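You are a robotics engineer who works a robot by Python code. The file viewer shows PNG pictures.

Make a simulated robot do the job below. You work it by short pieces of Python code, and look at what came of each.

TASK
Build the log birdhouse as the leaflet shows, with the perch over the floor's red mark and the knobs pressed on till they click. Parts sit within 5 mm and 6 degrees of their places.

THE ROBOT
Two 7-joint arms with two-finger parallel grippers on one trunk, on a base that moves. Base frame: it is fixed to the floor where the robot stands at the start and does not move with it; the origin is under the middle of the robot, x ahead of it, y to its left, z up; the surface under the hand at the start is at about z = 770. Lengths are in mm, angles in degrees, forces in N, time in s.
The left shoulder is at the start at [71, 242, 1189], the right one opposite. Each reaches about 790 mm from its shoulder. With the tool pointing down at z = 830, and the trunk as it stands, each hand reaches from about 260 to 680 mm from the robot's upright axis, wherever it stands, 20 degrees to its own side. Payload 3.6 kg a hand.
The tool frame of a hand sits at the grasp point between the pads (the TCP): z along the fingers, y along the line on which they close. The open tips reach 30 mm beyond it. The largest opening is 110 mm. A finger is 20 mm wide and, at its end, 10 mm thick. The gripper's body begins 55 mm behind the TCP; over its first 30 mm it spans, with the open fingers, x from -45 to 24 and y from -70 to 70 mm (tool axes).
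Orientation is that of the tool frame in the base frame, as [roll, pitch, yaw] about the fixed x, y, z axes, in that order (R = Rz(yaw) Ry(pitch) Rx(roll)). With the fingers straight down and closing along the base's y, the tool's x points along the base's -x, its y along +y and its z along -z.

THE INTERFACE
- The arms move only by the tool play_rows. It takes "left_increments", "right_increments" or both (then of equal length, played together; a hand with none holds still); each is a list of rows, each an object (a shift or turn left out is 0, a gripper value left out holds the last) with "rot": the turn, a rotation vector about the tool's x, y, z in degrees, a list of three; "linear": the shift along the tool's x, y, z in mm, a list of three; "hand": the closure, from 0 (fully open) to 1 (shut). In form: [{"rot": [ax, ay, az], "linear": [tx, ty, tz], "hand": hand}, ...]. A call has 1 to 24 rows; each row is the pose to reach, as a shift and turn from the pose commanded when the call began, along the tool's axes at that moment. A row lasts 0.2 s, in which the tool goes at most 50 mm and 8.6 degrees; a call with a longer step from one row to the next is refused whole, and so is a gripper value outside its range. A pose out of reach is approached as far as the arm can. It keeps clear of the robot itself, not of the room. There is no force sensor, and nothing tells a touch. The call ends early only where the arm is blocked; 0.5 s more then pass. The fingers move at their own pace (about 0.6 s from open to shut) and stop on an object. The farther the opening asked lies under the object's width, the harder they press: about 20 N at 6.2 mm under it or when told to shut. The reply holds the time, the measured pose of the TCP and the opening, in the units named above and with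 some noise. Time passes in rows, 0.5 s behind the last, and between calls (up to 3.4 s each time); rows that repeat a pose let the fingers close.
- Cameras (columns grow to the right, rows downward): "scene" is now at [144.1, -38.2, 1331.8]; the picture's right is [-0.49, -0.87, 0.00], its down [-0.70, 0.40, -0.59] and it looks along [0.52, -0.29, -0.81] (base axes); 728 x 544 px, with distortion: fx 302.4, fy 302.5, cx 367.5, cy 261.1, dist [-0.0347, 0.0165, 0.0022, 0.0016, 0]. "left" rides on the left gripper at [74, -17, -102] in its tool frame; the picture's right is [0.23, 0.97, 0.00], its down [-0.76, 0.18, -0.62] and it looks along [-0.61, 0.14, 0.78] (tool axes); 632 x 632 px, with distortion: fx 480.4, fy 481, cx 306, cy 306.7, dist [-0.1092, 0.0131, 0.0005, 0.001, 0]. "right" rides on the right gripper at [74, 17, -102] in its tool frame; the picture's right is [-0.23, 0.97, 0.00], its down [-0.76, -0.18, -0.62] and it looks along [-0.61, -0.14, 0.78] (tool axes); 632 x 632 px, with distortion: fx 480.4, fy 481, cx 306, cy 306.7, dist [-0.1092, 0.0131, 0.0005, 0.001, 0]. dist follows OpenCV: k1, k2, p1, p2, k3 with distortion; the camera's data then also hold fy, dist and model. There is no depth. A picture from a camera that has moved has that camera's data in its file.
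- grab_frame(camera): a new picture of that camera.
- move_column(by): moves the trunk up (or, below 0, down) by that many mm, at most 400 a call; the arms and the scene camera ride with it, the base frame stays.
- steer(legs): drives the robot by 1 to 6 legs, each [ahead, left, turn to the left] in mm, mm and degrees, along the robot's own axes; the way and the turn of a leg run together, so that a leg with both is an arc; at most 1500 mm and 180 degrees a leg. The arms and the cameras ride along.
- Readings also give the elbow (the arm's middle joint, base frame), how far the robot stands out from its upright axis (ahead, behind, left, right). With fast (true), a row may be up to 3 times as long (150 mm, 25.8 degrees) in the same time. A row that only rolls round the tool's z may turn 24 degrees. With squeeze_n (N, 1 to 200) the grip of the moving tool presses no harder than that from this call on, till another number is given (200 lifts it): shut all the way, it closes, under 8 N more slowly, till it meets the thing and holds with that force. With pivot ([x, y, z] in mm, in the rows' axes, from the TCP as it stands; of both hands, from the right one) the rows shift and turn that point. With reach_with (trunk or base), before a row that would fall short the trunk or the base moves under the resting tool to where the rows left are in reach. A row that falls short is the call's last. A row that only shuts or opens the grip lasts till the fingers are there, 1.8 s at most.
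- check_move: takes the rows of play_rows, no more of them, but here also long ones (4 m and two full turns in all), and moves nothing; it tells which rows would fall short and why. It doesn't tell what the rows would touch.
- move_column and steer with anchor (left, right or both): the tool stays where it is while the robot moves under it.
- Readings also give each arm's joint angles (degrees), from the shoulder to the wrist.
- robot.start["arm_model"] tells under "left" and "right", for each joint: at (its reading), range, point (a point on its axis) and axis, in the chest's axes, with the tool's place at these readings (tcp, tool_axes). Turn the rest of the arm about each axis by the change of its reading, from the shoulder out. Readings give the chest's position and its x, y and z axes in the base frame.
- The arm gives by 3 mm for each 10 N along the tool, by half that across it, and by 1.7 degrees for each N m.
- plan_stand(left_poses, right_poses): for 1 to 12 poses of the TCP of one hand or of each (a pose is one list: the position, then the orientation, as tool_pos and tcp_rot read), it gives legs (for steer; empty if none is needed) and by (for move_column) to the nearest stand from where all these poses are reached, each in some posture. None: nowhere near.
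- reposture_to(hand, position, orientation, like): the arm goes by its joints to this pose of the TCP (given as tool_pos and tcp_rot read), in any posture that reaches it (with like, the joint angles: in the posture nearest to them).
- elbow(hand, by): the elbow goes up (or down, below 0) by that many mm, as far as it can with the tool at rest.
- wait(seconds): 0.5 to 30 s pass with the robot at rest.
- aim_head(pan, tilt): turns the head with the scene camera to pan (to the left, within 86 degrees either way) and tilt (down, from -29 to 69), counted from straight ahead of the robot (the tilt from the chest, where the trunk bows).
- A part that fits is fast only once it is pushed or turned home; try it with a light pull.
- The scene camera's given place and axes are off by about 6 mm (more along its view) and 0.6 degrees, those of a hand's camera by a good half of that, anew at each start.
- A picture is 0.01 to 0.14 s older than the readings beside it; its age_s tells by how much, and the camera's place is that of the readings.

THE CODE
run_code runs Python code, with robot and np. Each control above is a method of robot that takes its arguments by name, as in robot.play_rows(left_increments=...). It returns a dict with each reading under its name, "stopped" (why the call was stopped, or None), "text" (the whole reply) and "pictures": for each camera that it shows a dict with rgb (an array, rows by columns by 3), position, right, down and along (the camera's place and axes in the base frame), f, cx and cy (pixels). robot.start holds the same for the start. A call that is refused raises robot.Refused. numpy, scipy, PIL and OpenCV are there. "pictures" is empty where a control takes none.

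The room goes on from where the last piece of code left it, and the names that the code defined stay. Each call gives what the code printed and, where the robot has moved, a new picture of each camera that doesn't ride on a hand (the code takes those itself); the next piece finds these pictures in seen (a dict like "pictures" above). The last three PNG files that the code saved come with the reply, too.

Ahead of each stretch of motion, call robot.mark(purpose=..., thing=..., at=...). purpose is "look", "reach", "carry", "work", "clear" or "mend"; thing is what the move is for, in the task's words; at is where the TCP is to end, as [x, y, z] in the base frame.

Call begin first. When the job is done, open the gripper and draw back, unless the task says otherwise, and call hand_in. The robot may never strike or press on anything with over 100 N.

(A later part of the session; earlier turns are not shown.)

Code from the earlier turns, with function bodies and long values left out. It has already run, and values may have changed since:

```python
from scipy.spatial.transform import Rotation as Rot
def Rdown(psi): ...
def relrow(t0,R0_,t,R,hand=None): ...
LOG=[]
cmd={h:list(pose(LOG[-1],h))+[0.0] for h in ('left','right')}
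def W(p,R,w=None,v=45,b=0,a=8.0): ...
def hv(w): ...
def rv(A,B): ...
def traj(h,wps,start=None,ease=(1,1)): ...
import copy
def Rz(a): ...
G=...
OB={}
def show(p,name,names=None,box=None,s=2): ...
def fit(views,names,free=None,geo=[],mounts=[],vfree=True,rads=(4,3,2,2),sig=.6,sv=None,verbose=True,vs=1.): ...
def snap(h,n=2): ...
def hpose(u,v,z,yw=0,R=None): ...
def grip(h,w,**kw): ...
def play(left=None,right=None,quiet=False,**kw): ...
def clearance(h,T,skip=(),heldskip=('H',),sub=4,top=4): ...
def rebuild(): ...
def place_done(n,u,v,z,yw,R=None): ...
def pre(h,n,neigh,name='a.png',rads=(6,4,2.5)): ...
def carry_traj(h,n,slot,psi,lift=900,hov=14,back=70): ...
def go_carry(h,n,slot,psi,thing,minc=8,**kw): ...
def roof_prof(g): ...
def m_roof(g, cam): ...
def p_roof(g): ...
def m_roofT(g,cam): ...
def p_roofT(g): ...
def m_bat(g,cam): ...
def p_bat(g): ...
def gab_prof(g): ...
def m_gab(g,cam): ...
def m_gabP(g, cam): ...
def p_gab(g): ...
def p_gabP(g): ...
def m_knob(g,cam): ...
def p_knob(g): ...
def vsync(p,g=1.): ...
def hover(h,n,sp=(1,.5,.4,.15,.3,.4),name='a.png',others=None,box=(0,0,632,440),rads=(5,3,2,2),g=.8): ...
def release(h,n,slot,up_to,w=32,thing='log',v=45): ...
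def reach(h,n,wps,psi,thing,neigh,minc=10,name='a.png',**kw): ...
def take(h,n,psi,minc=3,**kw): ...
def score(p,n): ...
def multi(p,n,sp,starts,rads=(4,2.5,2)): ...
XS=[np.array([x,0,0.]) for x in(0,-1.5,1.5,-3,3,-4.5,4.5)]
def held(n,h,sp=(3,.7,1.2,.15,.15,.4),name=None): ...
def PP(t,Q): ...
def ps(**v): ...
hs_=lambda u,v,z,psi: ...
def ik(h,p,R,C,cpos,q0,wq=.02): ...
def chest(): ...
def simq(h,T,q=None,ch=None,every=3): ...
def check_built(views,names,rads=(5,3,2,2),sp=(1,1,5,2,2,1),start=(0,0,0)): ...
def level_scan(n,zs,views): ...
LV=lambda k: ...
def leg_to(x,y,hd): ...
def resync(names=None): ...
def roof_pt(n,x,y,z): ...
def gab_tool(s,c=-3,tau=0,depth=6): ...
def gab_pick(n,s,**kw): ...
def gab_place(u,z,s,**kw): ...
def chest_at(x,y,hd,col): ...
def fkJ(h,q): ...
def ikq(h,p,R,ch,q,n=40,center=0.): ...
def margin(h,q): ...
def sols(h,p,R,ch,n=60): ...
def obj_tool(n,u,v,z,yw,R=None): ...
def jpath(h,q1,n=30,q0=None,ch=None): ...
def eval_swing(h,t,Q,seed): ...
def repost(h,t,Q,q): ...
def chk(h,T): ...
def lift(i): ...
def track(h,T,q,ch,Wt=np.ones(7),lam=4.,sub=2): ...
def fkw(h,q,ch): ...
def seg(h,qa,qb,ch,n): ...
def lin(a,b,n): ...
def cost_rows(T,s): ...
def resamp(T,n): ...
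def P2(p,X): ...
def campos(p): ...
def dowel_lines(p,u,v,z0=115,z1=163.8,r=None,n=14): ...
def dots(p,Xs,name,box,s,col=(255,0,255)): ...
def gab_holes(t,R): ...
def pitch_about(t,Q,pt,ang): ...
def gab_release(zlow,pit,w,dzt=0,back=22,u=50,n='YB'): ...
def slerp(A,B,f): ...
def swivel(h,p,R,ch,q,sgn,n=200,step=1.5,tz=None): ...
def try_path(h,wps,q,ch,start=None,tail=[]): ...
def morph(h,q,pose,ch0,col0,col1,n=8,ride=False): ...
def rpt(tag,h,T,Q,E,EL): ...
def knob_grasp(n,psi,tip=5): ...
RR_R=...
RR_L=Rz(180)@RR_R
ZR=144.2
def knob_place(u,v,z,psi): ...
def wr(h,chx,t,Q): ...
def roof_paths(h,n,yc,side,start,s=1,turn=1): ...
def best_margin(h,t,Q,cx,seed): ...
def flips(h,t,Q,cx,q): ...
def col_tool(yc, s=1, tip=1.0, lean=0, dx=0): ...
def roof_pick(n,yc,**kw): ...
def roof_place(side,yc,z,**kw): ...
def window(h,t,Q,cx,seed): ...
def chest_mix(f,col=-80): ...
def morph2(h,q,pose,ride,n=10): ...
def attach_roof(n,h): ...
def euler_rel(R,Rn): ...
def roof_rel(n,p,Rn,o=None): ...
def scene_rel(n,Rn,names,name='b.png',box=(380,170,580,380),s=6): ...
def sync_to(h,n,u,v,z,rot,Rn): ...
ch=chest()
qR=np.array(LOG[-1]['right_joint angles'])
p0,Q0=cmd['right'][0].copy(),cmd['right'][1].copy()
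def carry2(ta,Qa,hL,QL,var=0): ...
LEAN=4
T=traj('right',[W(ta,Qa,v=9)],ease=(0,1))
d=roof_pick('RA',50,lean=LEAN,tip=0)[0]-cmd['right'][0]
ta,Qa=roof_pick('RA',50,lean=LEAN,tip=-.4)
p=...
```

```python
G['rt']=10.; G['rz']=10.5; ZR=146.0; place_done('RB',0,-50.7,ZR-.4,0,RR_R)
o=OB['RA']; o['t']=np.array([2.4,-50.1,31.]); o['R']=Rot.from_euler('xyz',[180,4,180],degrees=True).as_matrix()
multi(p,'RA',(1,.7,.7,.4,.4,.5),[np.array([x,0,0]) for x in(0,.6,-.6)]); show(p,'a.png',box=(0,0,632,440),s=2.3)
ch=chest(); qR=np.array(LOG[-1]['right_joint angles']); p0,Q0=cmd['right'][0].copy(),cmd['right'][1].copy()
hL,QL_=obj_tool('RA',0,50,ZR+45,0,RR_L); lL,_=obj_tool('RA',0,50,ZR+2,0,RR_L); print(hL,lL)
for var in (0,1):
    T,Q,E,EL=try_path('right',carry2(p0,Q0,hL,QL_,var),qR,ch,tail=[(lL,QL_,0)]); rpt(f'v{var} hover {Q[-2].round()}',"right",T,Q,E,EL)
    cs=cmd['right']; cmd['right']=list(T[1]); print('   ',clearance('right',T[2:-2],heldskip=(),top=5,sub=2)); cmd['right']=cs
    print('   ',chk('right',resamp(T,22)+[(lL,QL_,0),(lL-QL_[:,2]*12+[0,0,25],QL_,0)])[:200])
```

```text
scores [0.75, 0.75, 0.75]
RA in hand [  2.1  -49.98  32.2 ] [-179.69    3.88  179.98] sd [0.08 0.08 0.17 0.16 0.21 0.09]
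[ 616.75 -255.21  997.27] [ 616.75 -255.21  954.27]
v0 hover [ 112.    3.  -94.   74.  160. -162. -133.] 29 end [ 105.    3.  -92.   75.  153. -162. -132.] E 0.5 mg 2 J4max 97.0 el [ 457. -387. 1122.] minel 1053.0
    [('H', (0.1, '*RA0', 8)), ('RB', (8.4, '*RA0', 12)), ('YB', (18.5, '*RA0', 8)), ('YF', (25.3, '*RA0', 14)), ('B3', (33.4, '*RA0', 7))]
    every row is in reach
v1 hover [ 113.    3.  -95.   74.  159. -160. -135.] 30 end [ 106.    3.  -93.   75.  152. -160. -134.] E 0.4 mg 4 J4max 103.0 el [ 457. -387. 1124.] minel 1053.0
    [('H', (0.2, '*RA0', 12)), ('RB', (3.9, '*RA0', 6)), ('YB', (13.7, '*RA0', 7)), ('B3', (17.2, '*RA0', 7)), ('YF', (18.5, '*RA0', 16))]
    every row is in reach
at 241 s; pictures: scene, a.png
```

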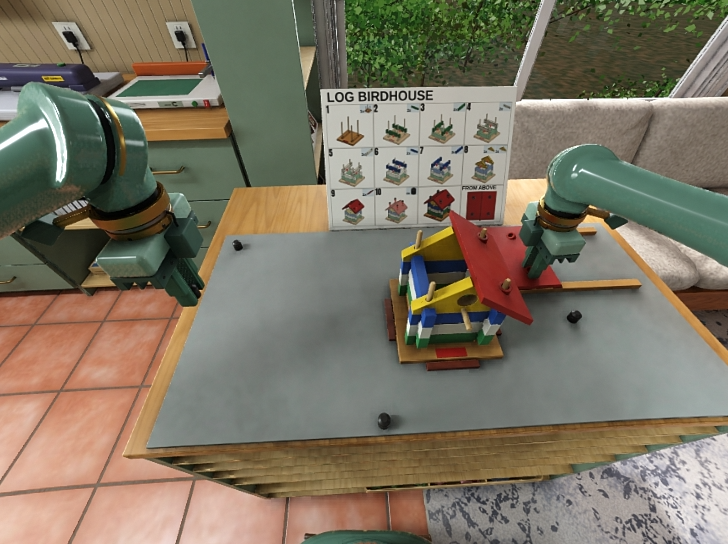

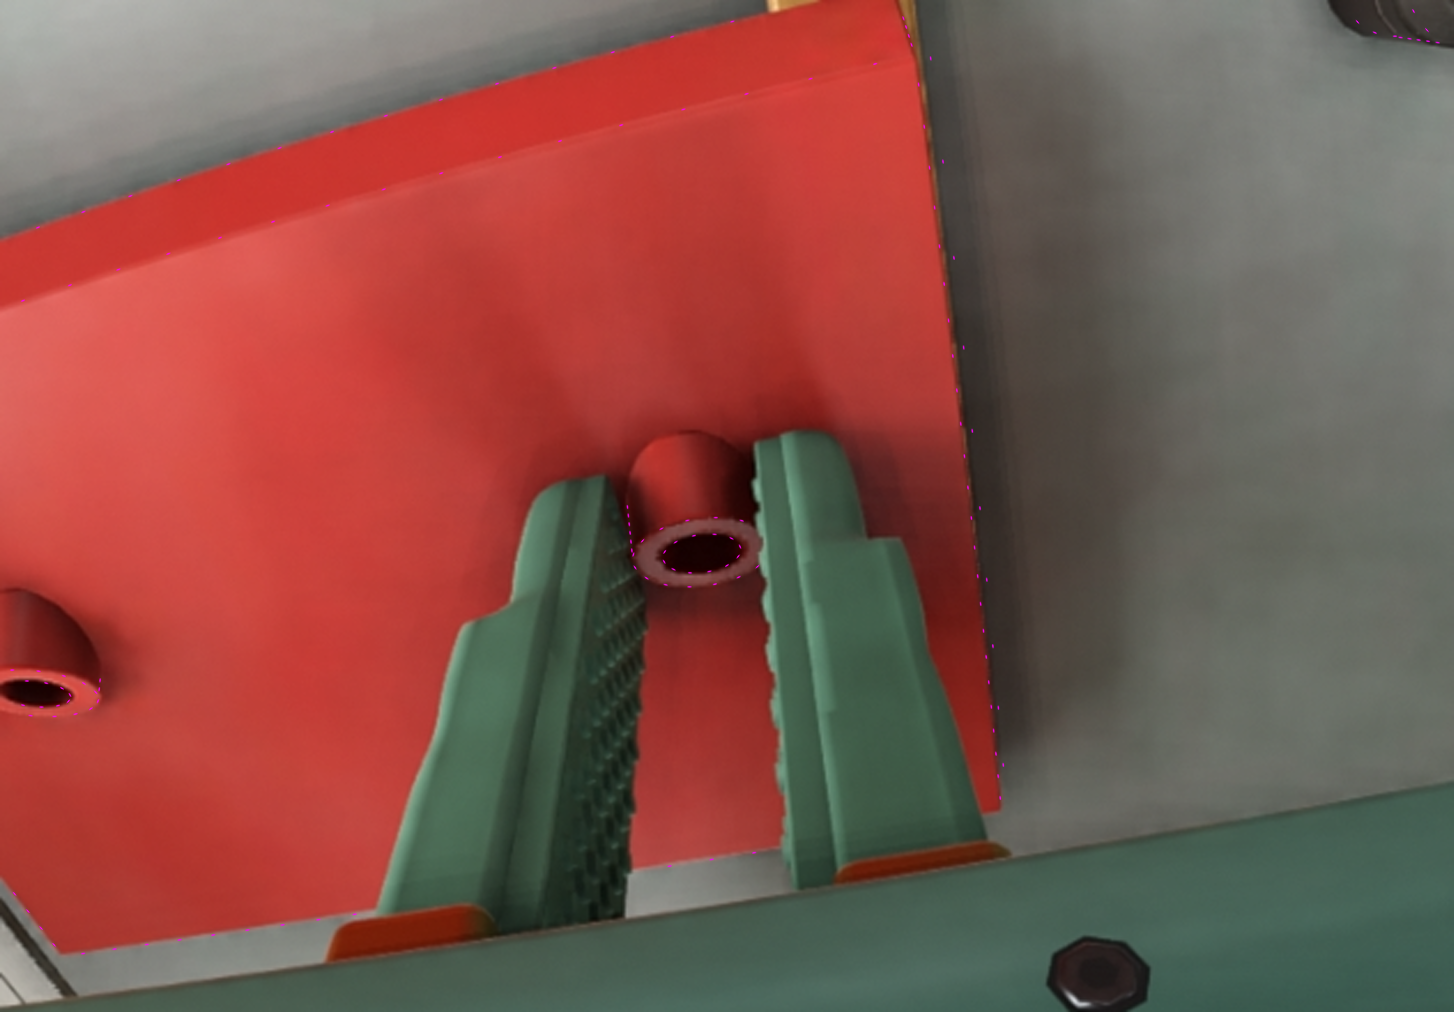

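```python
def carry3(ta,Qa,hL,QL,z1=1025,z2=1040,z3=1040,a1=35,f3=.4):
    return [W(ta+[0,0,22],Qa,v=10,b=8),W(ta+[-3,-8,95],Rz(6)@Qa,v=32,b=40),W(ta*[1,1,0]+[-12,-20,z1],Rz(a1)@Qa,v=36,a=8,b=45),W([575,-455,z2],Rz(120)@Qa,v=36,b=40),W([603,-325,z3],slerp(Rz(172)@Qa,QL,f3),v=30,b=35),W(hL+[0,0,13],QL,v=24,a=6,b=9),W(hL,QL,v=10)]
CC=[]
for kw in [dict(),dict(z1=1015,z2=1035,z3=1032,f3=.3),dict(z3=1045,f3=.5)]:
    T,Q,E,EL=try_path('right',carry3(p0,Q0,hL,QL_,**kw),qR,ch,tail=[(lL,QL_,0)]); rpt(f'{kw} hover {Q[-2].round()}',"right",T,Q,E,EL); CC.append(T)
    cs=cmd['right']; cmd['right']=list(T[2]); print('   ',clearance('right',T[3:-3],heldskip=(),top=5,sub=2)); cmd['right']=cs
    print('   ',chk('right',resamp(T,22)+[(lL,QL_,0),(lL-QL_[:,2]*12+[0,0,25],QL_,0)])[:200])
```

```text
{} hover [ 112.    3.  -94.   74.  160. -162. -133.] 32 end [ 105.    3.  -92.   75.  153. -162. -132.] E 0.5 mg 2 J4max 94.0 el [ 457. -387. 1122.] minel 1049.0
    [('H', (18.7, '*RA0', 25)), ('RB', (23.7, '*RA2', 25)), ('YF', (32.4, '*RA2', 25)), ('T1', (32.7, '*RA1', 0)), ('T2', (32.9, '*RA2', 0))]
    every row is in reach
{'z1': 1015, 'z2': 1035, 'z3': 1032, 'f3': 0.3} hover [ 112.    3.  -94.   74.  160. -162. -133.] 32 end [ 105.    3.  -92.   75.  153. -162. -132.] E 0.5 mg 2 J4max 94.0 el [ 457. -387. 1122.] minel 1049.0
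    [('H', (17.1, '*RA0', 25)), ('RB', (20.5, '*RA2', 24)), ('YF', (29.0, '*RA2', 25)), ('YB', (29.4, '*RA1', 25)), ('T1', (33.0, '*RA1', 0))]
    every row is in reach
{'z3': 1045, 'f3': 0.5} hover [ 112.    3.  -94.   74.  160. -162. -133.] 31 end [ 105.    3.  -92.   75.  153. -162. -132.] E 0.5 mg 2 J4max 93.0 el [ 457. -387. 1122.] minel 1049.0
    [('H', (19.7, '*RA0', 24)), ('RB', (25.2, '*RA2', 24)), ('T1', (34.4, '*RA1', 0)), ('B2', (34.8, '*RA0', 0)), ('T2', (35.1, '*RA2', 0))]
    every row is in reach
at 241 s; pictures: scene
```

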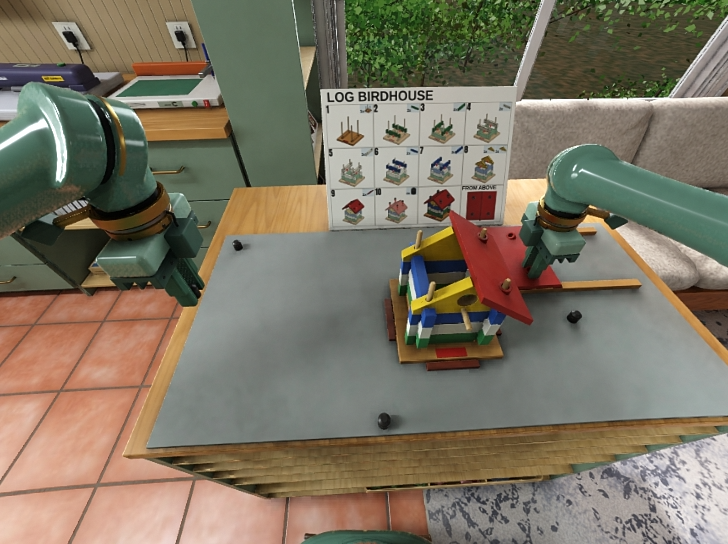

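```python
robot.mark(purpose='carry',thing='roof panel',at=lL.round().tolist())
play(right=traj('right',[W(p0+[0,0,22],Q0,v=9)],ease=(1,0)))
o=OB['RA']; t_,R_=o['t'].copy(),o['R'].copy(); p=snap('right'); multi(p,'RA',(.7,.5,.7,.5,.5,.5),XS[:1]); sag=np.degrees(np.linalg.norm(rv(R_,o['R']))); print('sag',sag,o['t']-t_)
if sag<1 and np.linalg.norm(o['t']-t_)<1:
    hL,QL_=obj_tool('RA',0,50,ZR+48,0,RR_L)
    wp=carry3(p0,Q0,hL,QL_,z1=1022,z2=1038,z3=1042,f3=.45)[1:]
    for w_ in wp: w_['v']*=1.15; w_['a']=min(8.4,w_['a']*1.15)
    T=traj('right',wp,ease=(0,1)); c=clearance('right',T[:-3],heldskip=(),top=4,sub=2); ck=chk('right',resamp(T,23)+[(lL,QL_,0)]); print(len(T),c,ck)
    if 'every row' in ck and all(v[0]>14 for k,v in c):
        r=play(right=T); print(r['right_elbow'])
        p=snap('right',3); show(p,'a.png',box=(0,0,632,440),s=2.3)
```

```text
241.9 right [ 598.77 -511.92  849.17] err [-0.61 -1.35 -1.39] [ 0.24 -0.05  0.37] grip 17.6 q [88.7, 46.9, -80.9, 82.9, 112.4, -109.0, -23.1]
scores [0.76]
RA in hand [  1.98 -49.89  32.54] [-179.82    3.82  179.96] sd [0.08 0.08 0.16 0.18 0.2  0.09]
sag 0.1473121792315749 [-0.12  0.09  0.34]
27 [('H', (21.9, '*RA0', 23)), ('RB', (26.3, '*RA0', 1)), ('T2', (29.5, '*RA2', 0)), ('T1', (30.3, '*RA1', 0))] every row is in reach
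247.2 right [ 607.58 -291.28 1026.4 ] err [-2.47 -2.51 -0.94] [ 0.14 -0.36  0.03] grip 17.6 q [116.8, 14.0, -93.4, 82.3, 151.9, -145.0, -147.0]
248.3 right [ 614.07 -257.52  998.71] err [-2.58 -2.69 -1.89] [ 0.02 -0.13  0.14] grip 17.6 q [118.6, 3.0, -103.0, 75.2, 152.9, -144.4, -148.2]
[444.6, -381.4, 1190.9]
at 248 s; pictures: scene, a.png
```

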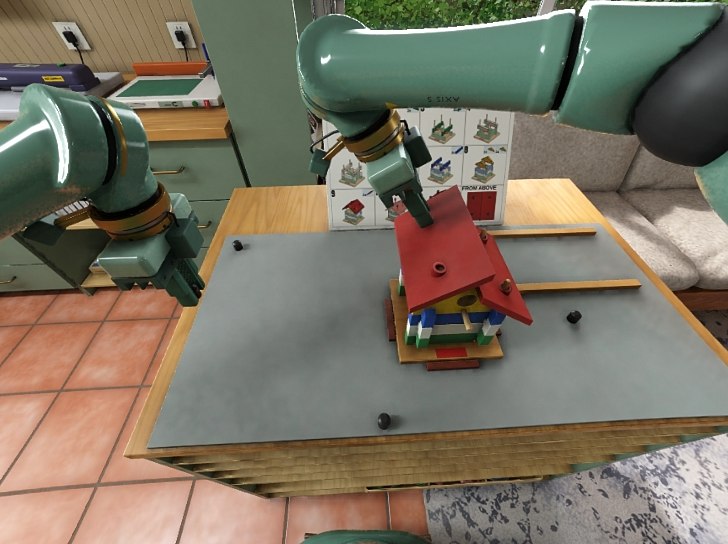

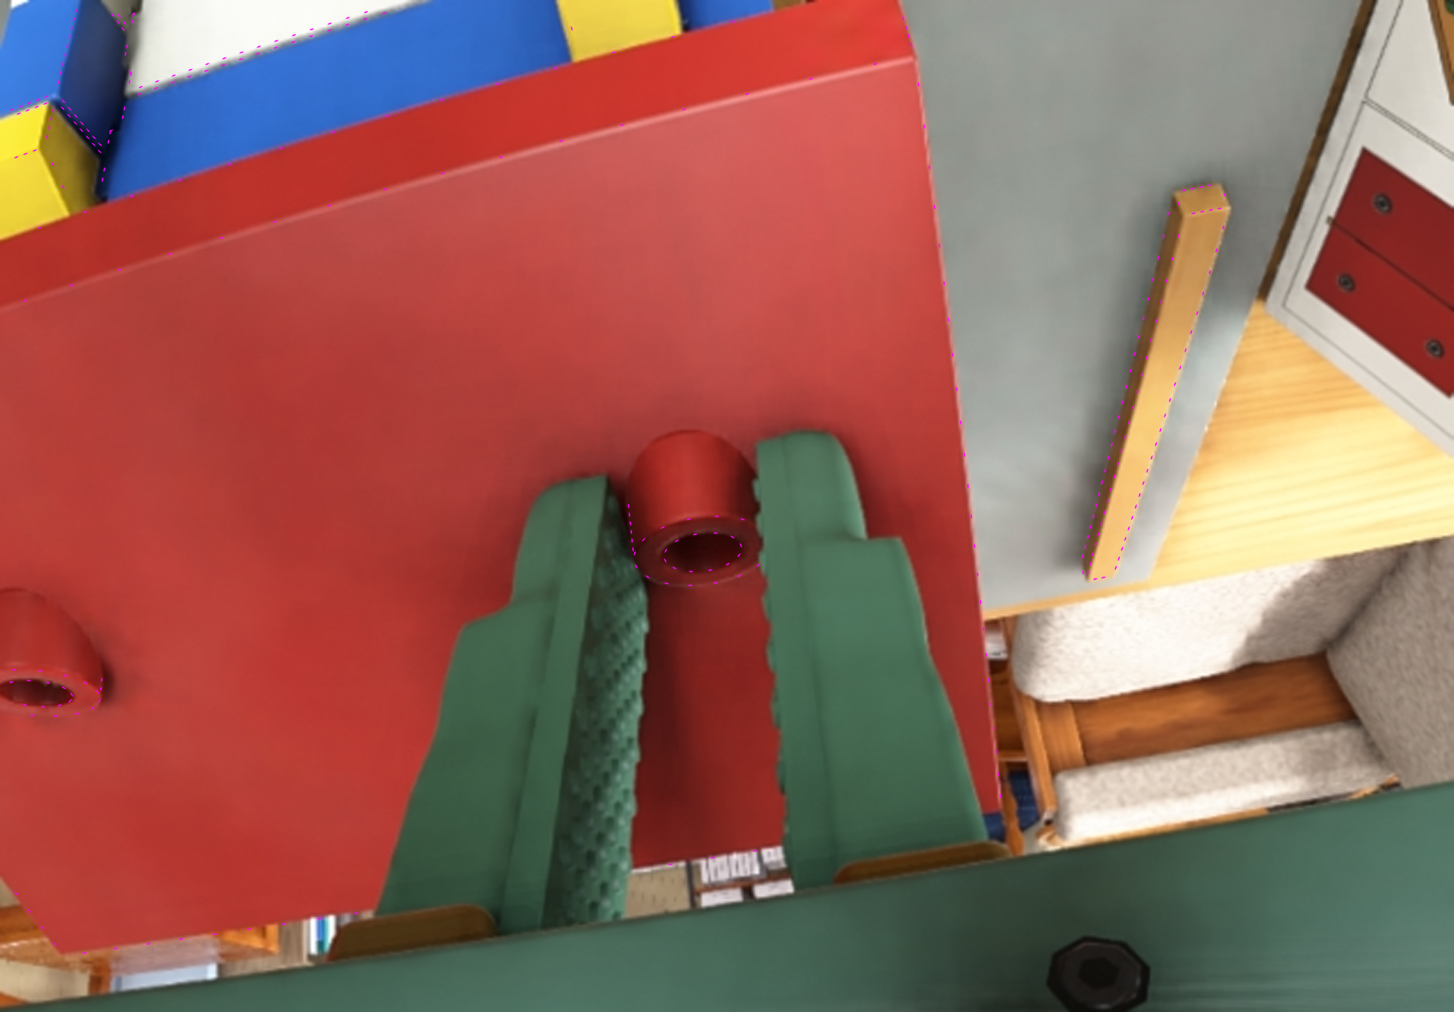

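```python
print('reading',*roof_rel('RA',p,RR_L))
multi(p,'RA',(.7,.5,.7,.5,.5,.5),XS[:1])
fit([p],['B1','B2','B4','W4','W1','W2','YB','YF','T2'],free=[],rads=(8,5,3,2),verbose=2,vs=2); print('hand',*roof_rel('RA',p,RR_L)); show(p,'a.png',box=(0,0,400,130),s=3.7)
p2=scene_rel('RA',RR_L,['H','YF','B1','B3','B4','W2','W3','W4','G2','G3','G4','RB'])
```

```text
reading holes [[48.0, 46.9, 192.1], [-52.0, 46.7, 191.9]] rot [ 0.04 -0.13  0.14]
scores [0.83]
RA in hand [  2.03 -49.97  32.59] [-179.75    3.86 -179.98] sd [0.07 0.07 0.16 0.18 0.19 0.09]
n 156 med|r| 0.32 in 0.81
right 248.3 [ 0.4  -0.26 -0.76  0.03 -0.03 -0.13] [0.76 0.28 0.55 0.09 0.13 0.07]
hand holes [[48.1, 46.8, 191.3], [-51.9, 46.8, 190.8]] rot [ 0.03 -0.24 -0.01]
n 303 med|r| 0.29 in 0.86
scene 248.3 [ 0.23 -0.1  -0.11 -0.01 -0.   -0.03] [1.31 1.33 1.37 0.15 0.15 0.16]
n 123 med|r| 0.18 in 0.85
scene holes [[49.2, 47.8, 192.6], [-50.8, 47.5, 192.3]] rot [ 0.13 -0.17  0.17] sd [0.59 1.46 1.77 0.49 0.53 0.41]
at 248 s; pictures: a.png, b.png
```

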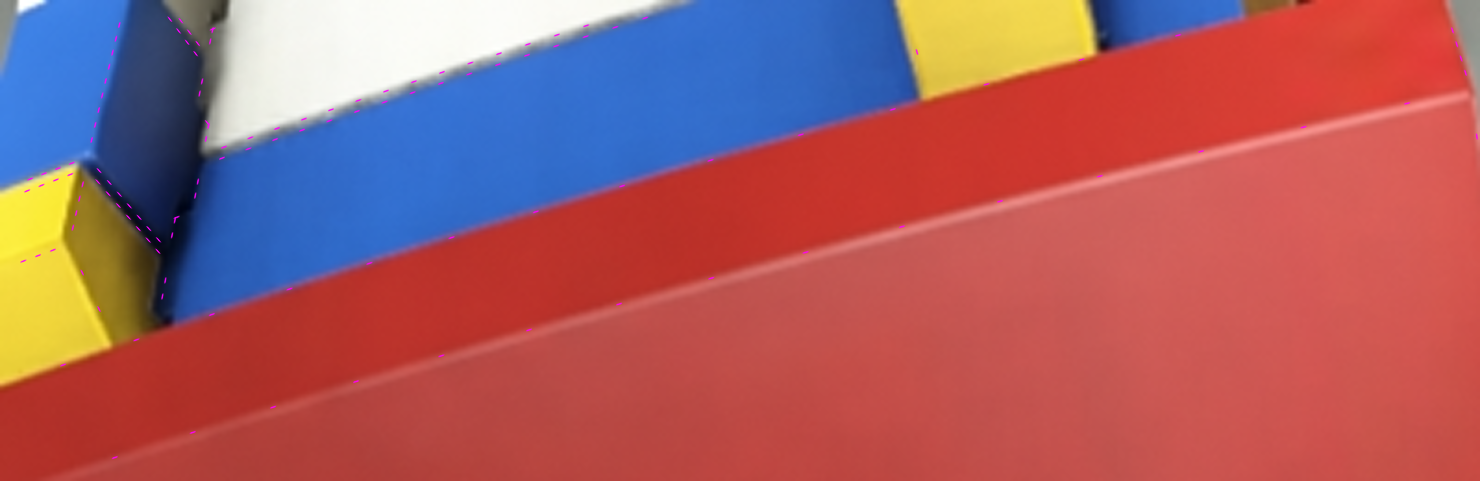

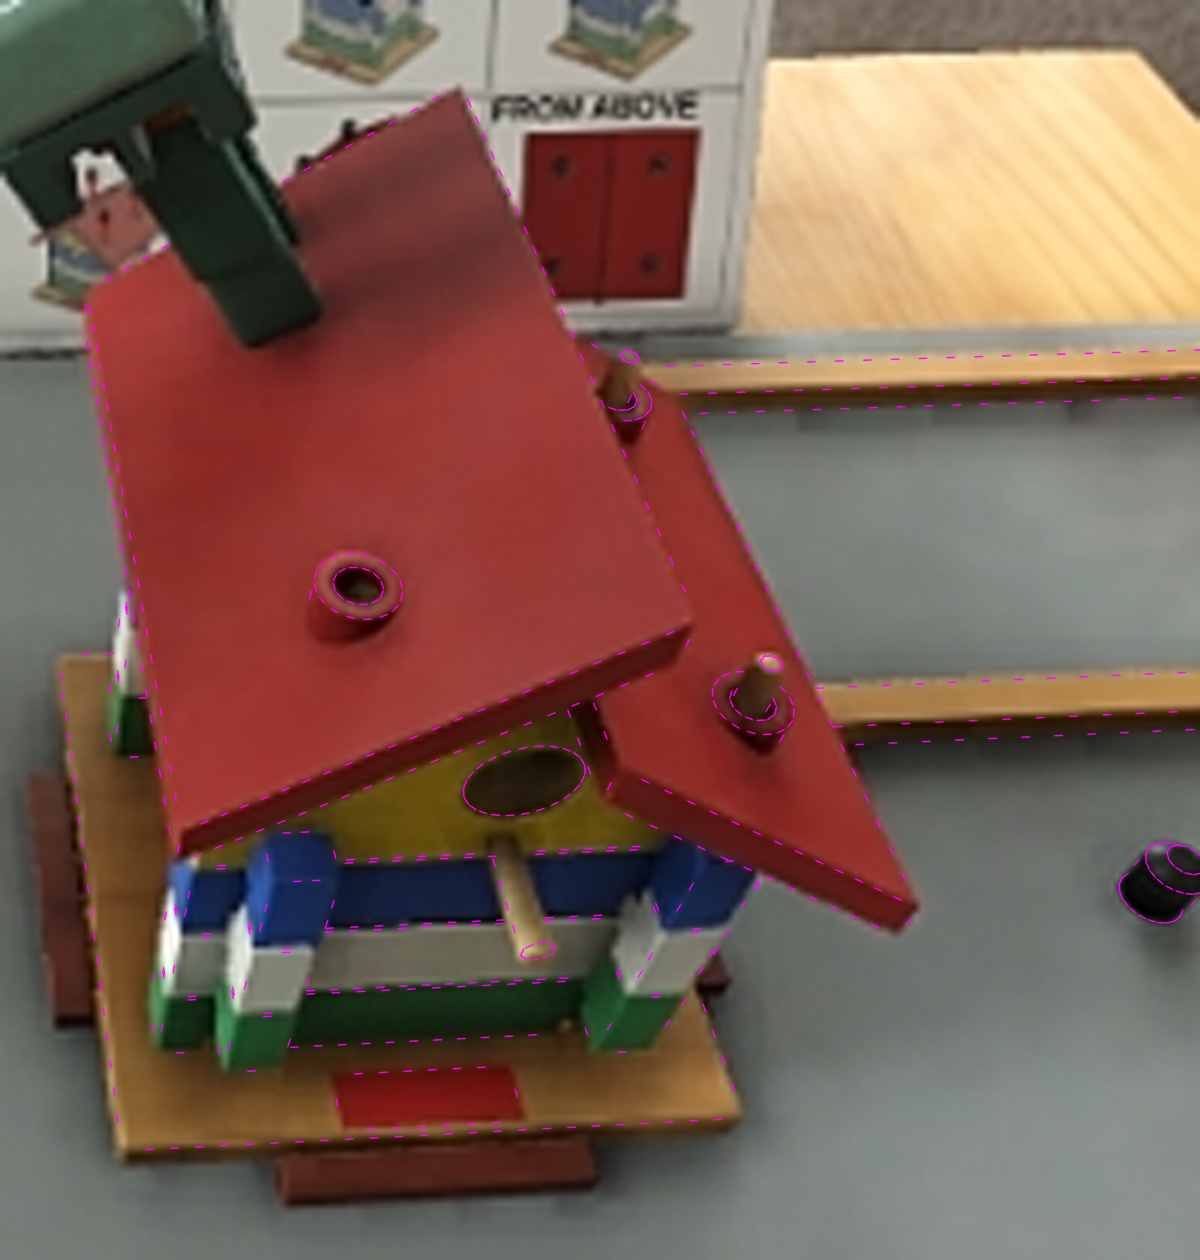

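```python
sync_to('right','RA',-1.35,47.55,191.8,[.05,-.18,.08],RR_L)
t1,Q1=obj_tool('RA',0,50,ZR+41,0,RR_L); t2,_=obj_tool('RA',0,50,ZR+22,0,RR_L)
T=traj('right',[W(t1,Q1,v=5.5),W(t2,Q1,v=5)],ease=(0,0)); print(len(T),chk('right',T))
play(right=T)
p=snap('right',3); print('reading',*roof_rel('RA',p,RR_L))
fit([p],['B1','B2','B4','W4','W1','W2','G3','T2'],free=[],rads=(8,5,3,2),verbose=2,vs=2); print('hand',*roof_rel('RA',p,RR_L)); show(p,'a.png',box=(0,0,632,440),s=2.3)
p2=scene_rel('RA',RR_L,['H','YF','B1','B3','B4','W2','W3','W4','G2','G3','G4','RB'])
```

```text
sync [-1.76 -2.15 -2.03]
5 every row is in reach
249.8 right [ 615.55 -254.05  974.86] err [-1.23  0.83  0.27] [ 0.01 -0.14  0.09] grip 17.6 q [114.9, 2.5, -102.4, 74.8, 148.9, -143.2, -148.2]
reading holes [[48.7, 50.6, 168.3], [-51.3, 50.5, 168.0]] rot [ 0.03 -0.14  0.09]
n 164 med|r| 0.44 in 0.71
right 249.8 [ 1.21 -0.53 -0.27  0.07 -0.   -0.11] [0.59 0.27 0.51 0.09 0.12 0.06]
hand holes [[49.8, 50.4, 167.8], [-50.2, 50.5, 167.6]] rot [ 0.1  -0.13 -0.02]
n 294 med|r| 0.28 in 0.88
scene 249.8 [ 0.15 -0.12 -0.21 -0.01 -0.   -0.02] [1.3  1.35 1.37 0.15 0.15 0.16]
n 126 med|r| 0.21 in 0.85
scene holes [[50.7, 51.1, 168.2], [-49.3, 50.8, 167.8]] rot [ 0.12 -0.21  0.17] sd [0.67 1.45 1.86 0.49 0.54 0.41]
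at 250 s; pictures: scene, a.png, b.png
```

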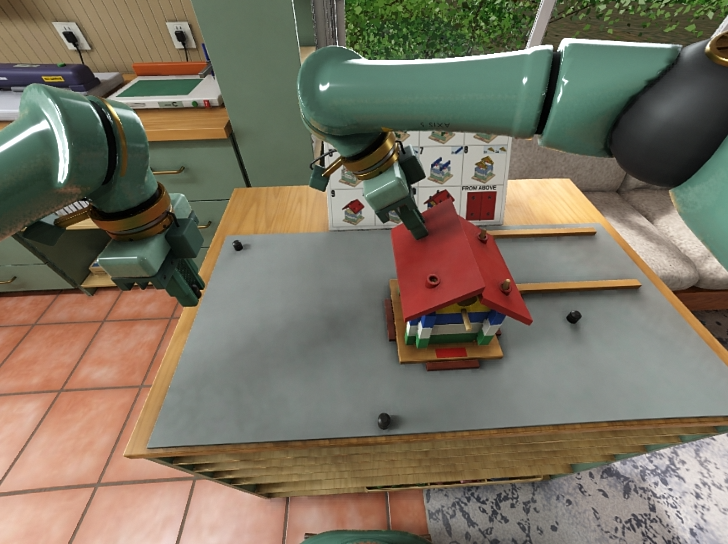

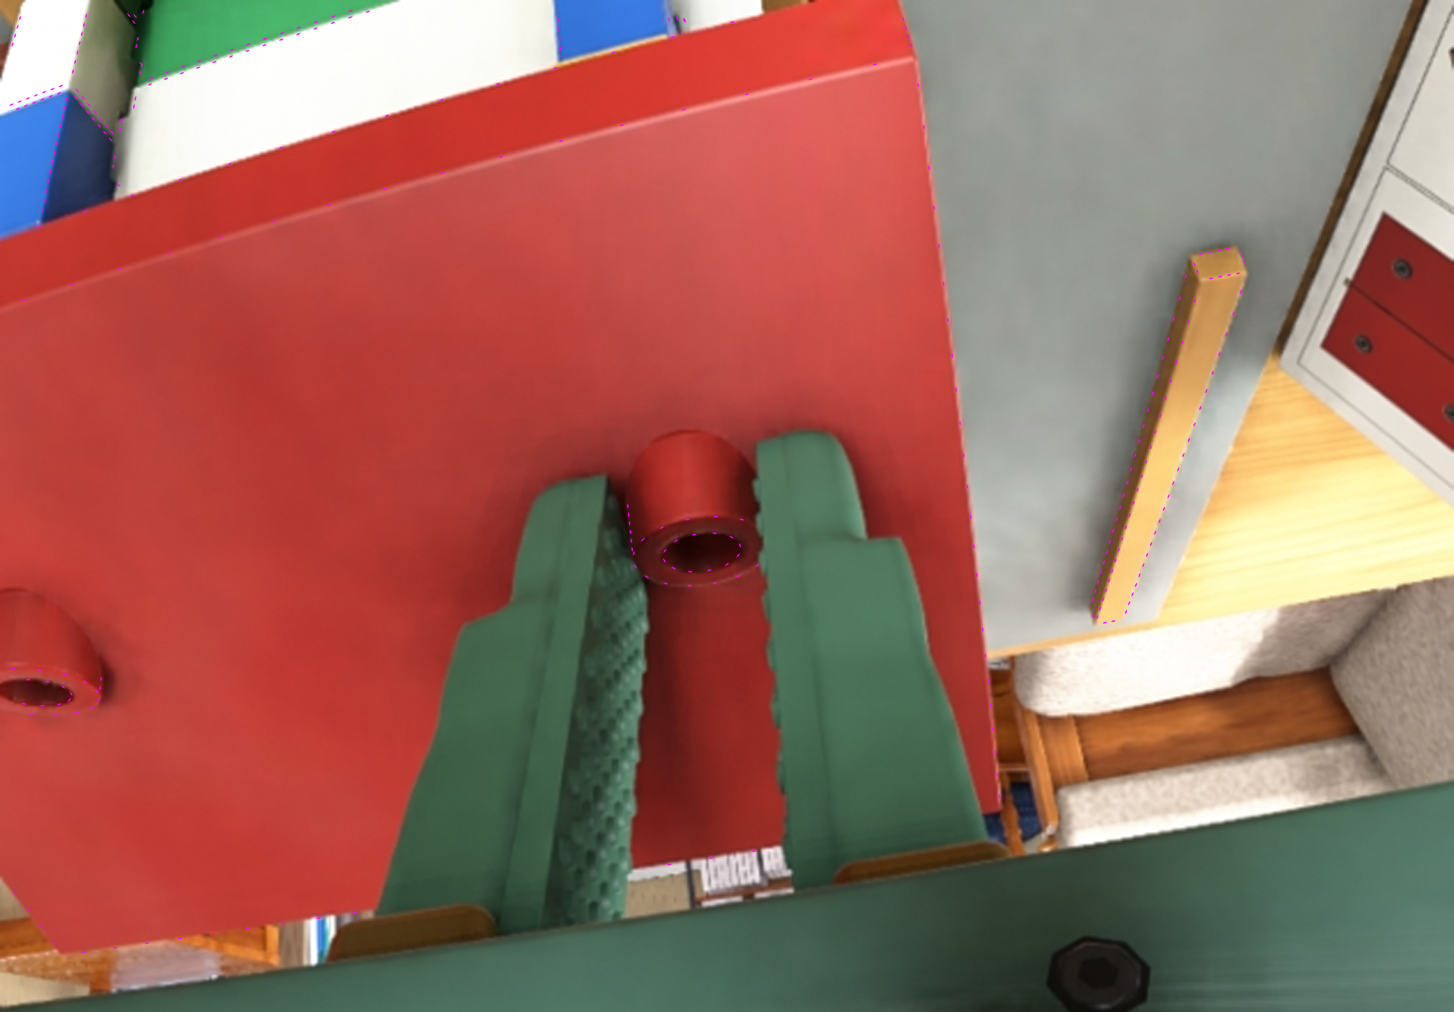

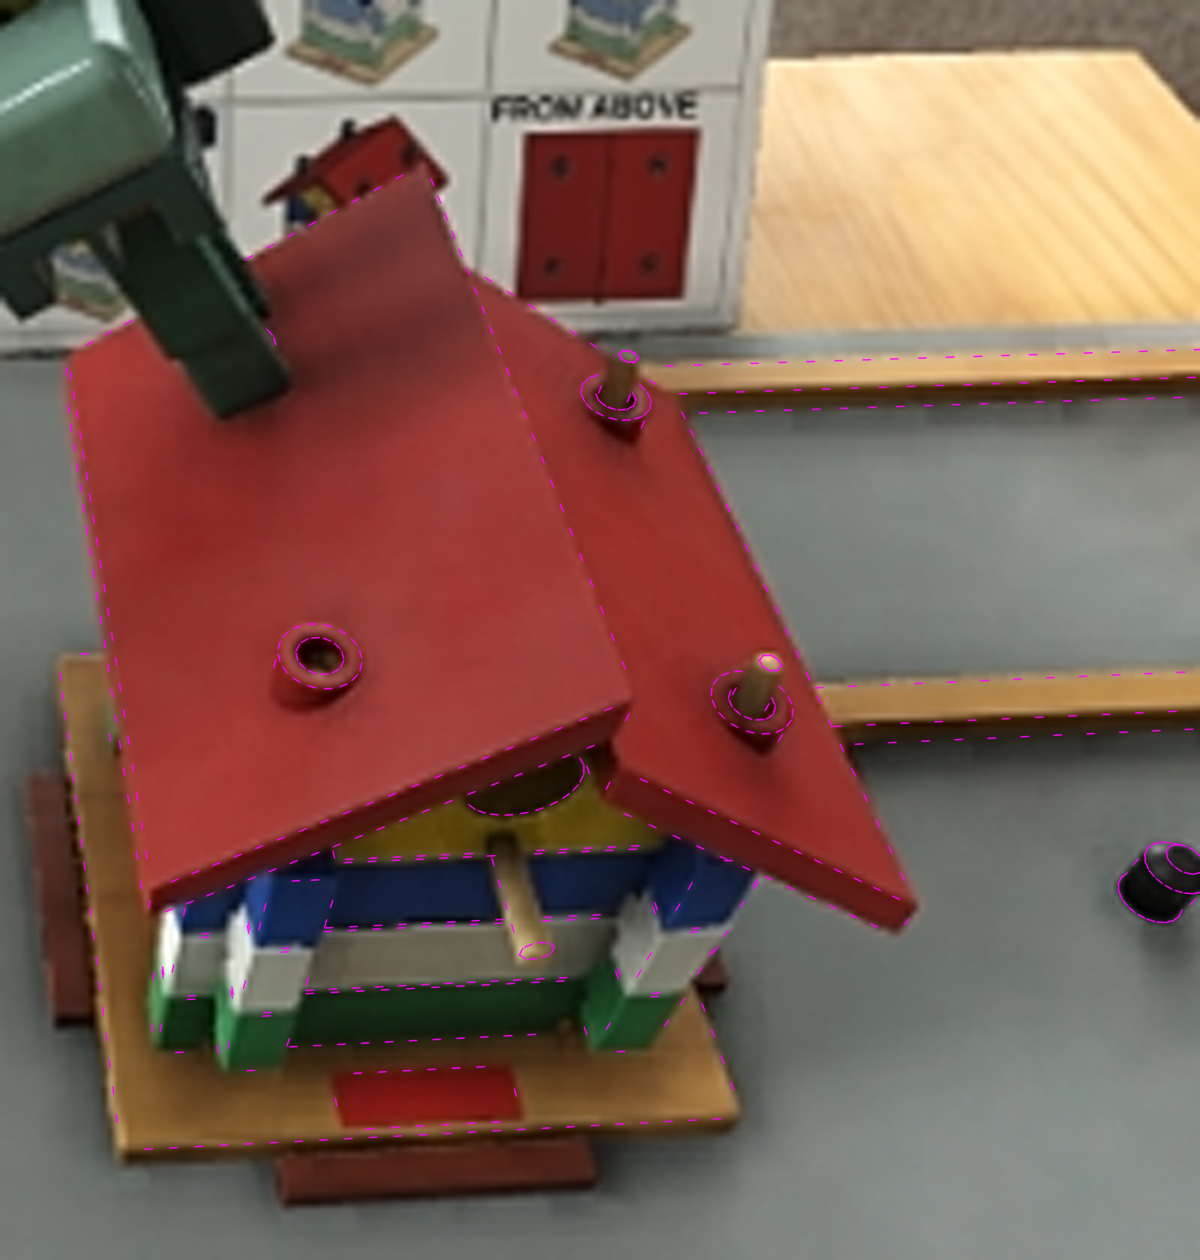

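```python
t2,Q1=obj_tool('RA',0,50,ZR+2.2,0,RR_L)
T=traj('right',[W(t2,Q1,v=7)],ease=(0,1)); print(len(T),chk('right',T))
play(right=T)
p=snap('right',3); print('reading',*roof_rel('RA',p,RR_L))
fit([p],['H','B1','B2','W4','W1','W2','G3','T2'],free=[],rads=(8,5,3,2),verbose=2,vs=2); print('hand',*roof_rel('RA',p,RR_L)); show(p,'a.png',box=(0,0,632,440),s=2.3)
p2=scene_rel('RA',RR_L,['H','YF','B1','B3','B4','W2','W3','W4','G2','G3','G4','RB'])
```

```text
4 every row is in reach
250.9 right [ 616.05 -255.63  954.64] err [-0.72 -0.75 -0.15] [ 0.09 -0.22  0.16] grip 17.6 q [112.1, 2.7, -102.0, 75.1, 145.6, -142.2, -148.3]
reading holes [[49.6, 49.2, 148.0], [-50.4, 48.9, 147.7]] rot [ 0.13 -0.2   0.16]
n 218 med|r| 0.48 in 0.62
right 250.9 [ 1.54  0.4   0.61  0.03  0.04 -0.23] [0.28 0.2  0.27 0.07 0.08 0.05]
hand holes [[50.4, 50.0, 148.6], [-49.6, 50.1, 148.3]] rot [ 0.15 -0.16 -0.07]
n 275 med|r| 0.25 in 0.89
scene 250.9 [ 0.06 -0.11 -0.34 -0.01 -0.01 -0.03] [1.31 1.35 1.36 0.15 0.14 0.16]
n 112 med|r| 0.32 in 0.73
scene holes [[50.4, 50.4, 149.2], [-49.6, 50.5, 148.9]] rot [ 0.1  -0.21 -0.03] sd [0.79 1.46 1.98 0.5  0.55 0.45]
at 251 s; pictures: scene, a.png, b.png
```

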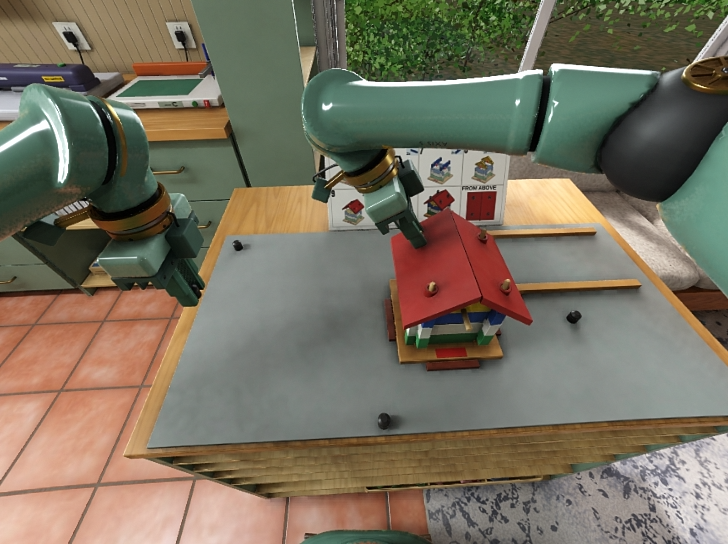

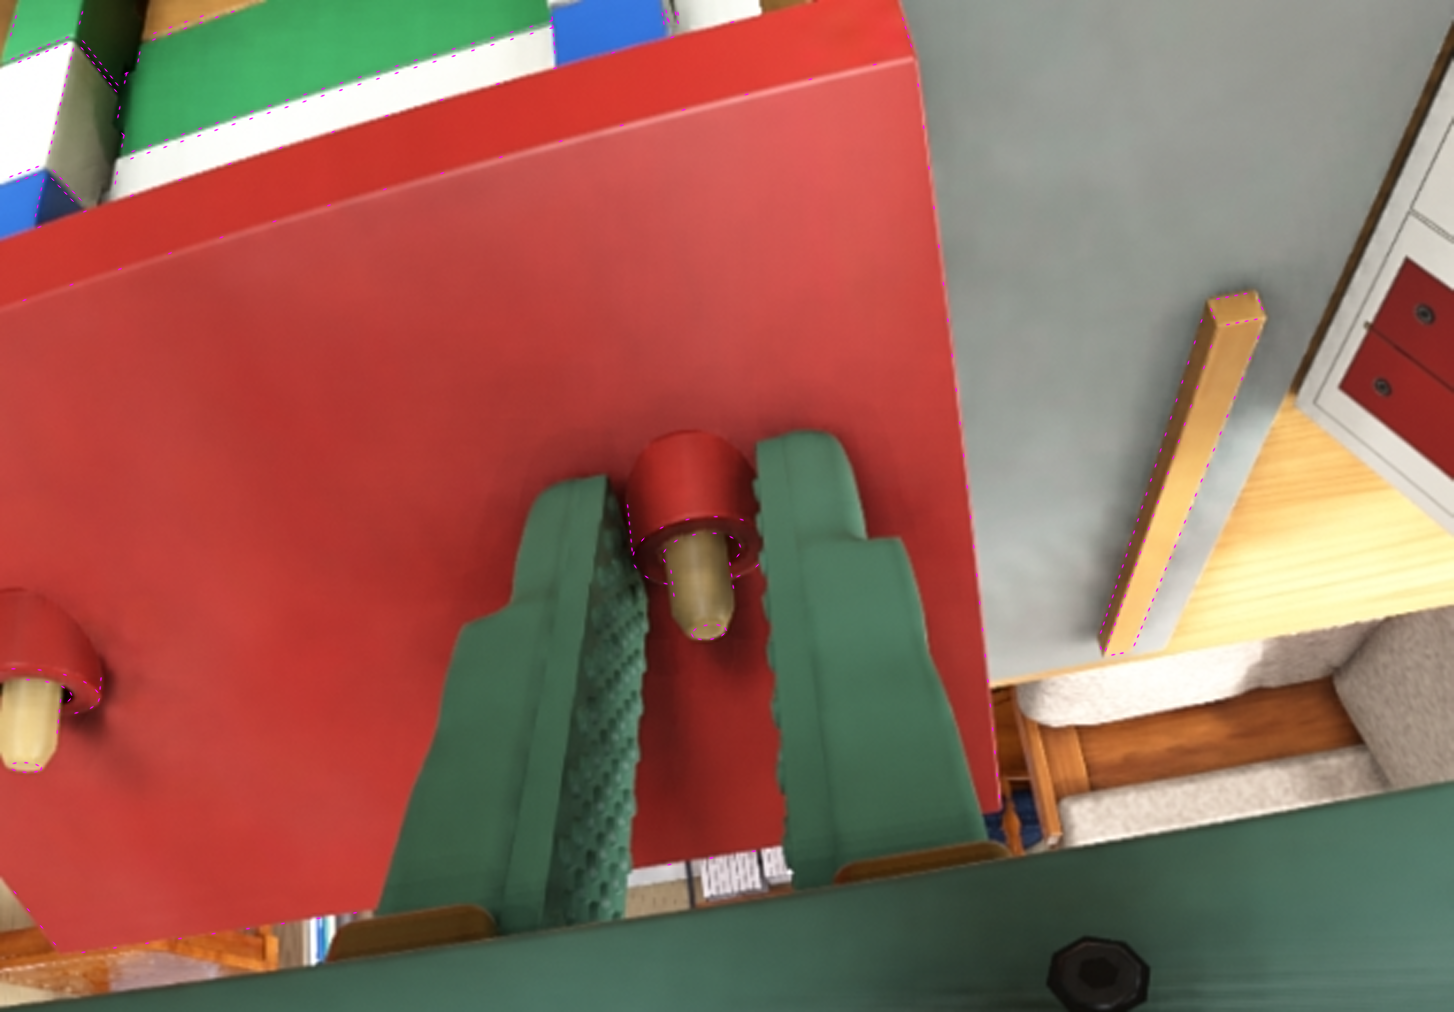

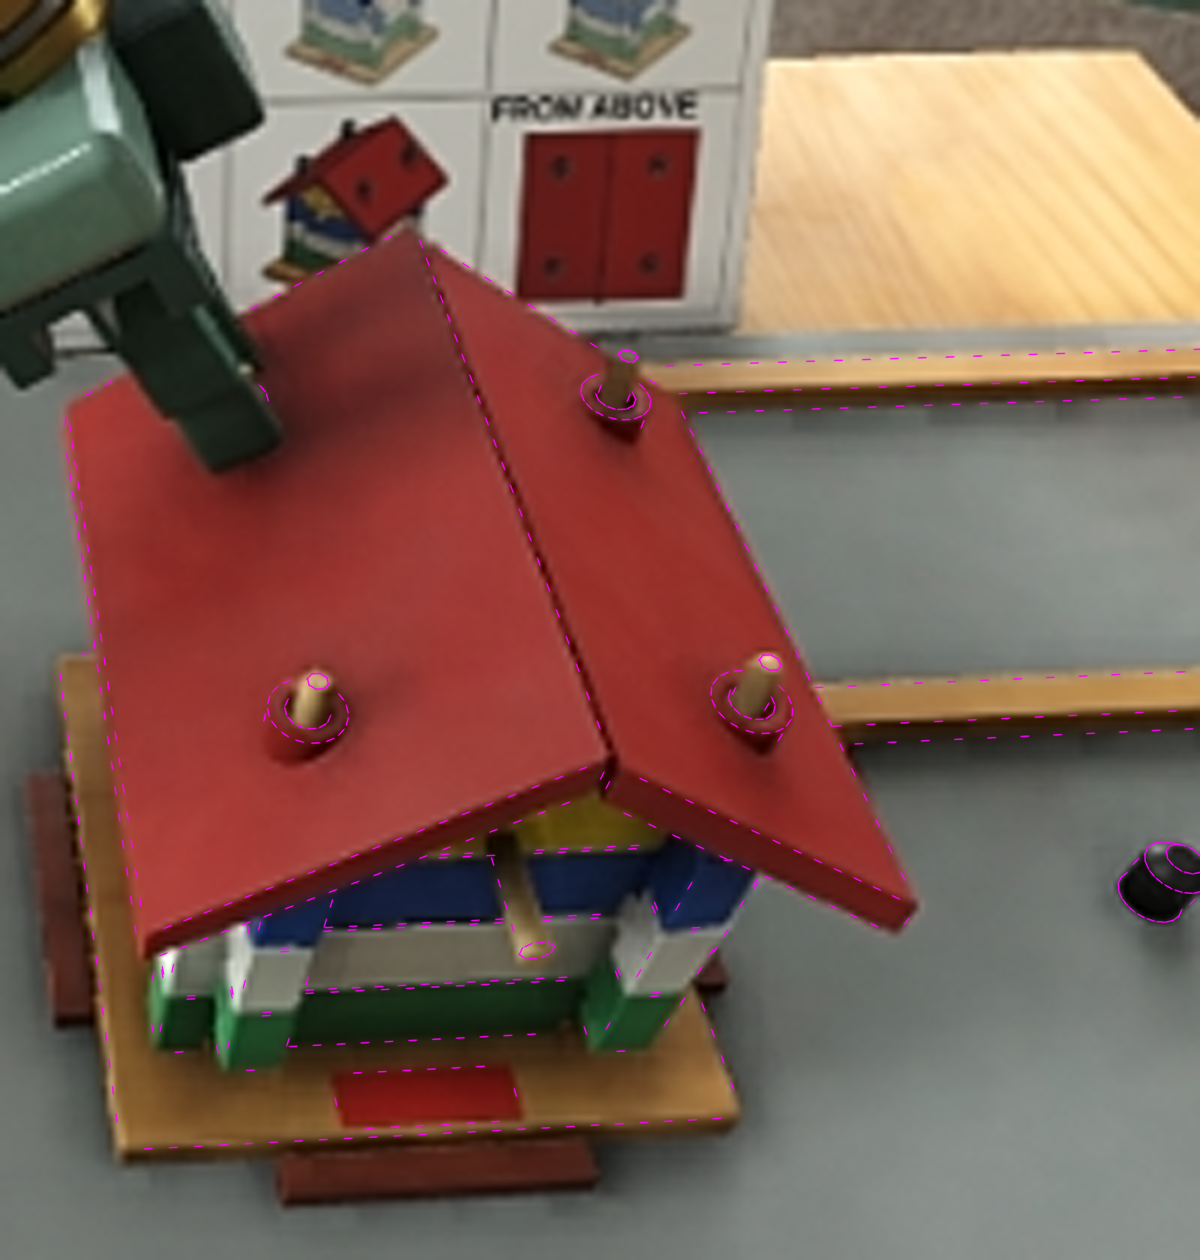

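```python
vsync(p,.7); RAh=copy.deepcopy(OB['RA']); place_done('RA',0,50.5,ZR-.3,0,RR_L)
ch=chest(); qR=np.array(LOG[-1]['right_joint angles']); qL=np.array(LOG[-1]['left_joint angles'])
p0,Q0=cmd['right'][0].copy(),cmd['right'][1].copy()
pl=snap('left',2); vsync(pl,1); multi(pl,'K3',(.7,.4,.5,.2,.2,.01),XS[:1],rads=(3,2))
def knob_tool(n,u,v,z,psi=-100.45):
    Q=Rdown(psi); return hpose(u,v,z)[0]-Q@OB[n]['t'],Q
tk,Qk=knob_grasp('K1',140,tip=4)
wpR=[W(p0-Q0[:,2]*12+[0,0,24],Q0,v=18,b=12),W([590,-320,1030],Rz(-35)@slerp(Q0,Rdown(-100),.8),v=40,a=8.4,b=40),W([530,-470,1000],Rdown(-185),v=45,a=8.4,b=70),W(tk+[0,0,45],Qk,w=40,v=40,a=8.4)]
TR=grip('right',32)+traj('right',wpR,start=(p0,Q0,hv(32)))
Q,E,EL=track('right',TR+[(tk,Qk,0)],qR,ch); rpt('R','right',TR,Q,E,EL)
cs=cmd['right']; cmd['right']=list(TR[2]); print(clearance('right',TR[3:],top=4)); cmd['right']=cs; print(clearance('right',TR[:3],top=4)); print(chk('right',TR+[(tk,Qk,0)]))
tl,Ql=knob_tool('K3',-50,50,177); tl2,_=knob_tool('K3',-50,50,145)
TL,Q,E,EL=try_path('left',[W(tl+[10,120,22],Ql,v=42,b=70),W(tl+[0,0,16],Ql,v=32,b=14),W(tl,Ql,v=12)],qL,ch,tail=[(tl2,Ql,0)]); rpt('L','left',TL,Q,E,EL); print(clearance('left',TL,heldskip=(),top=4),chk('left',TL+[(tl2,Ql,0)]))
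for i,x in enumerate(TR): print(i,x[0].round(),end='; ')
```

```text
scores [0.57]
K3 in hand [-0.79 -0.03 32.37] [180.    -0.03  70.  ] sd [0.25 0.15 0.42 0.2  0.2  0.01]
R 19 end [ 102.   66. -109.  102.  110.  -84.  -92.] E 0.4 mg 12 J4max 106.0 el [ 235. -624. 1099.] minel 1099.0
[('H', (12.7, 'f1', 0)), ('RA', (20.5, 'f1', 0)), ('RB', (26.8, 'f1', 2)), ('K1', (28.0, 'f1', 15))]
[('RA', (-2.9, 'f2', 0)), ('H', (1.2, 'f2', 0)), ('YB', (12.7, 'f1', 0)), ('B4', (20.8, 'f1', 0))]
every row is in reach
L 12 end [  93.   -4.  -74.   88.  130. -135.   53.] E 0.2 mg 18 J4max 123.0 el [ 550.   26. 1069.] minel 1051.0
[('H', (9.9, '*K30', 11)), ('RA', (17.0, 'f2', 11)), ('YF', (22.2, '*K30', 11)), ('RB', (41.4, 'f4', 11))] left hand would fall short: row 7, 8, 9, 10, 11, 12, 13 (row 7: the arm would meet the other arm; short by 6.0 mm and 0.0 degrees; the last pose is in reach with the trunk moved by -150.0 mm; with reach_with the robot looks for a place from which the rows are in reach)
0 [ 617. -255.  955.]; 1 [ 617. -253.  964.]; 2 [ 618. -251.  981.]; 3 [ 614. -260.  996.]; 4 [ 608. -274. 1004.]; 5 [ 603. -288. 1012.]; 6 [ 597. -303. 1019.]; 7 [ 590. -320. 1023.]; 8 [ 582. -340. 1025.]; 9 [ 572. -364. 1021.]; 10 [ 562. -389. 1016.]; 11 [ 553. -414. 1011.]; 12 [ 543. -437. 1003.]; 13 [ 533. -460.  989.]; 14 [ 524. -481.  970.]; 15 [ 516. -499.  942.]; 16 [ 508. -517.  908.]; 17 [ 499. -534.  874.]; 18 [ 495. -542.  857.];
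at 251 s; pictures: scene
```

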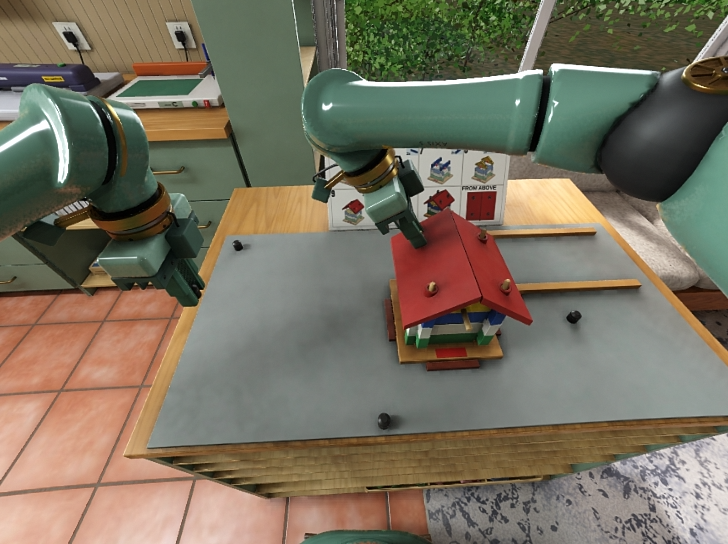

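```python
def chk2(TL,TR):
    return robot.check_move(left_increments=[relrow(cmd['left'][0],cmd['left'][1],p,R) for p,R,g in TL],right_increments=[relrow(cmd['right'][0],cmd['right'][1],p,R) for p,R,g in TR])['text']
def hold(h,n): return [(cmd[h][0].copy(),cmd[h][1].copy(),cmd[h][2])]*n
TLd=hold('left',8)+TL; TRd=TR+TR[-1:]*(len(TLd)-len(TR)); ck=chk2(TLd,TRd); print(len(TLd),ck)
if 'every row' in ck:
    robot.mark(purpose='clear',thing='roof panel',at=TR[3][0].round().tolist())
    play(right=TRd[:4])
    p=snap('right',2); fit([p],['H','B1','B2','W4','W1','W2','G3','T2','RB'],free=[],rads=(6,4,2.5,2),verbose=2,vs=2); check_built([p],['RA'],sp=(1.5,1.5,3,1.5,1,1)); show(p,'c.png',box=(0,0,632,440),s=2)
    robot.mark(purpose='carry',thing='knob',at=tl.round().tolist())
    play(left=TLd[4:],right=TRd[4:])
    pl=snap('left',3); show(pl,'a.png',box=(0,0,632,440),s=2.3)
    pr=snap('right',3); show(pr,'b.png',box=(0,0,632,440),s=2)
```

```text
20 every row is in reach
252.4 right [ 613.56 -261.69  997.29] err [-0.2  -1.65  1.56] [-0.33  0.07  0.16] grip 32.2 q [118.0, 5.0, -101.8, 75.6, 152.1, -141.3, -145.8]
n 139 med|r| 0.37 in 0.79
right 252.4 [ 0.77  0.13 -0.2   0.13  0.11 -0.18] [0.32 0.28 0.34 0.08 0.09 0.05]
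RA [  0.23  51.17 145.52] [  0.61 -35.51 -90.38] sd [0.11 0.18 0.25 0.36 0.19 0.18]
257.0 left [ 513.73 -247.8   988.91] err [-2.04  2.91  1.71] [ 0.07 -0.06 -0.21] grip 16.8 q [101.0, -3.2, -75.6, 88.1, 136.1, -132.0, 52.1]
257.0 right [ 495.91 -541.67  857.57] err [0.74 0.44 0.73] [-0.23 -0.11  0.1 ] grip 39.6 q [107.1, 67.3, -106.7, 104.7, 115.6, -92.4, -88.8]
at 257 s; pictures: scene, c.png, a.png, b.png
```

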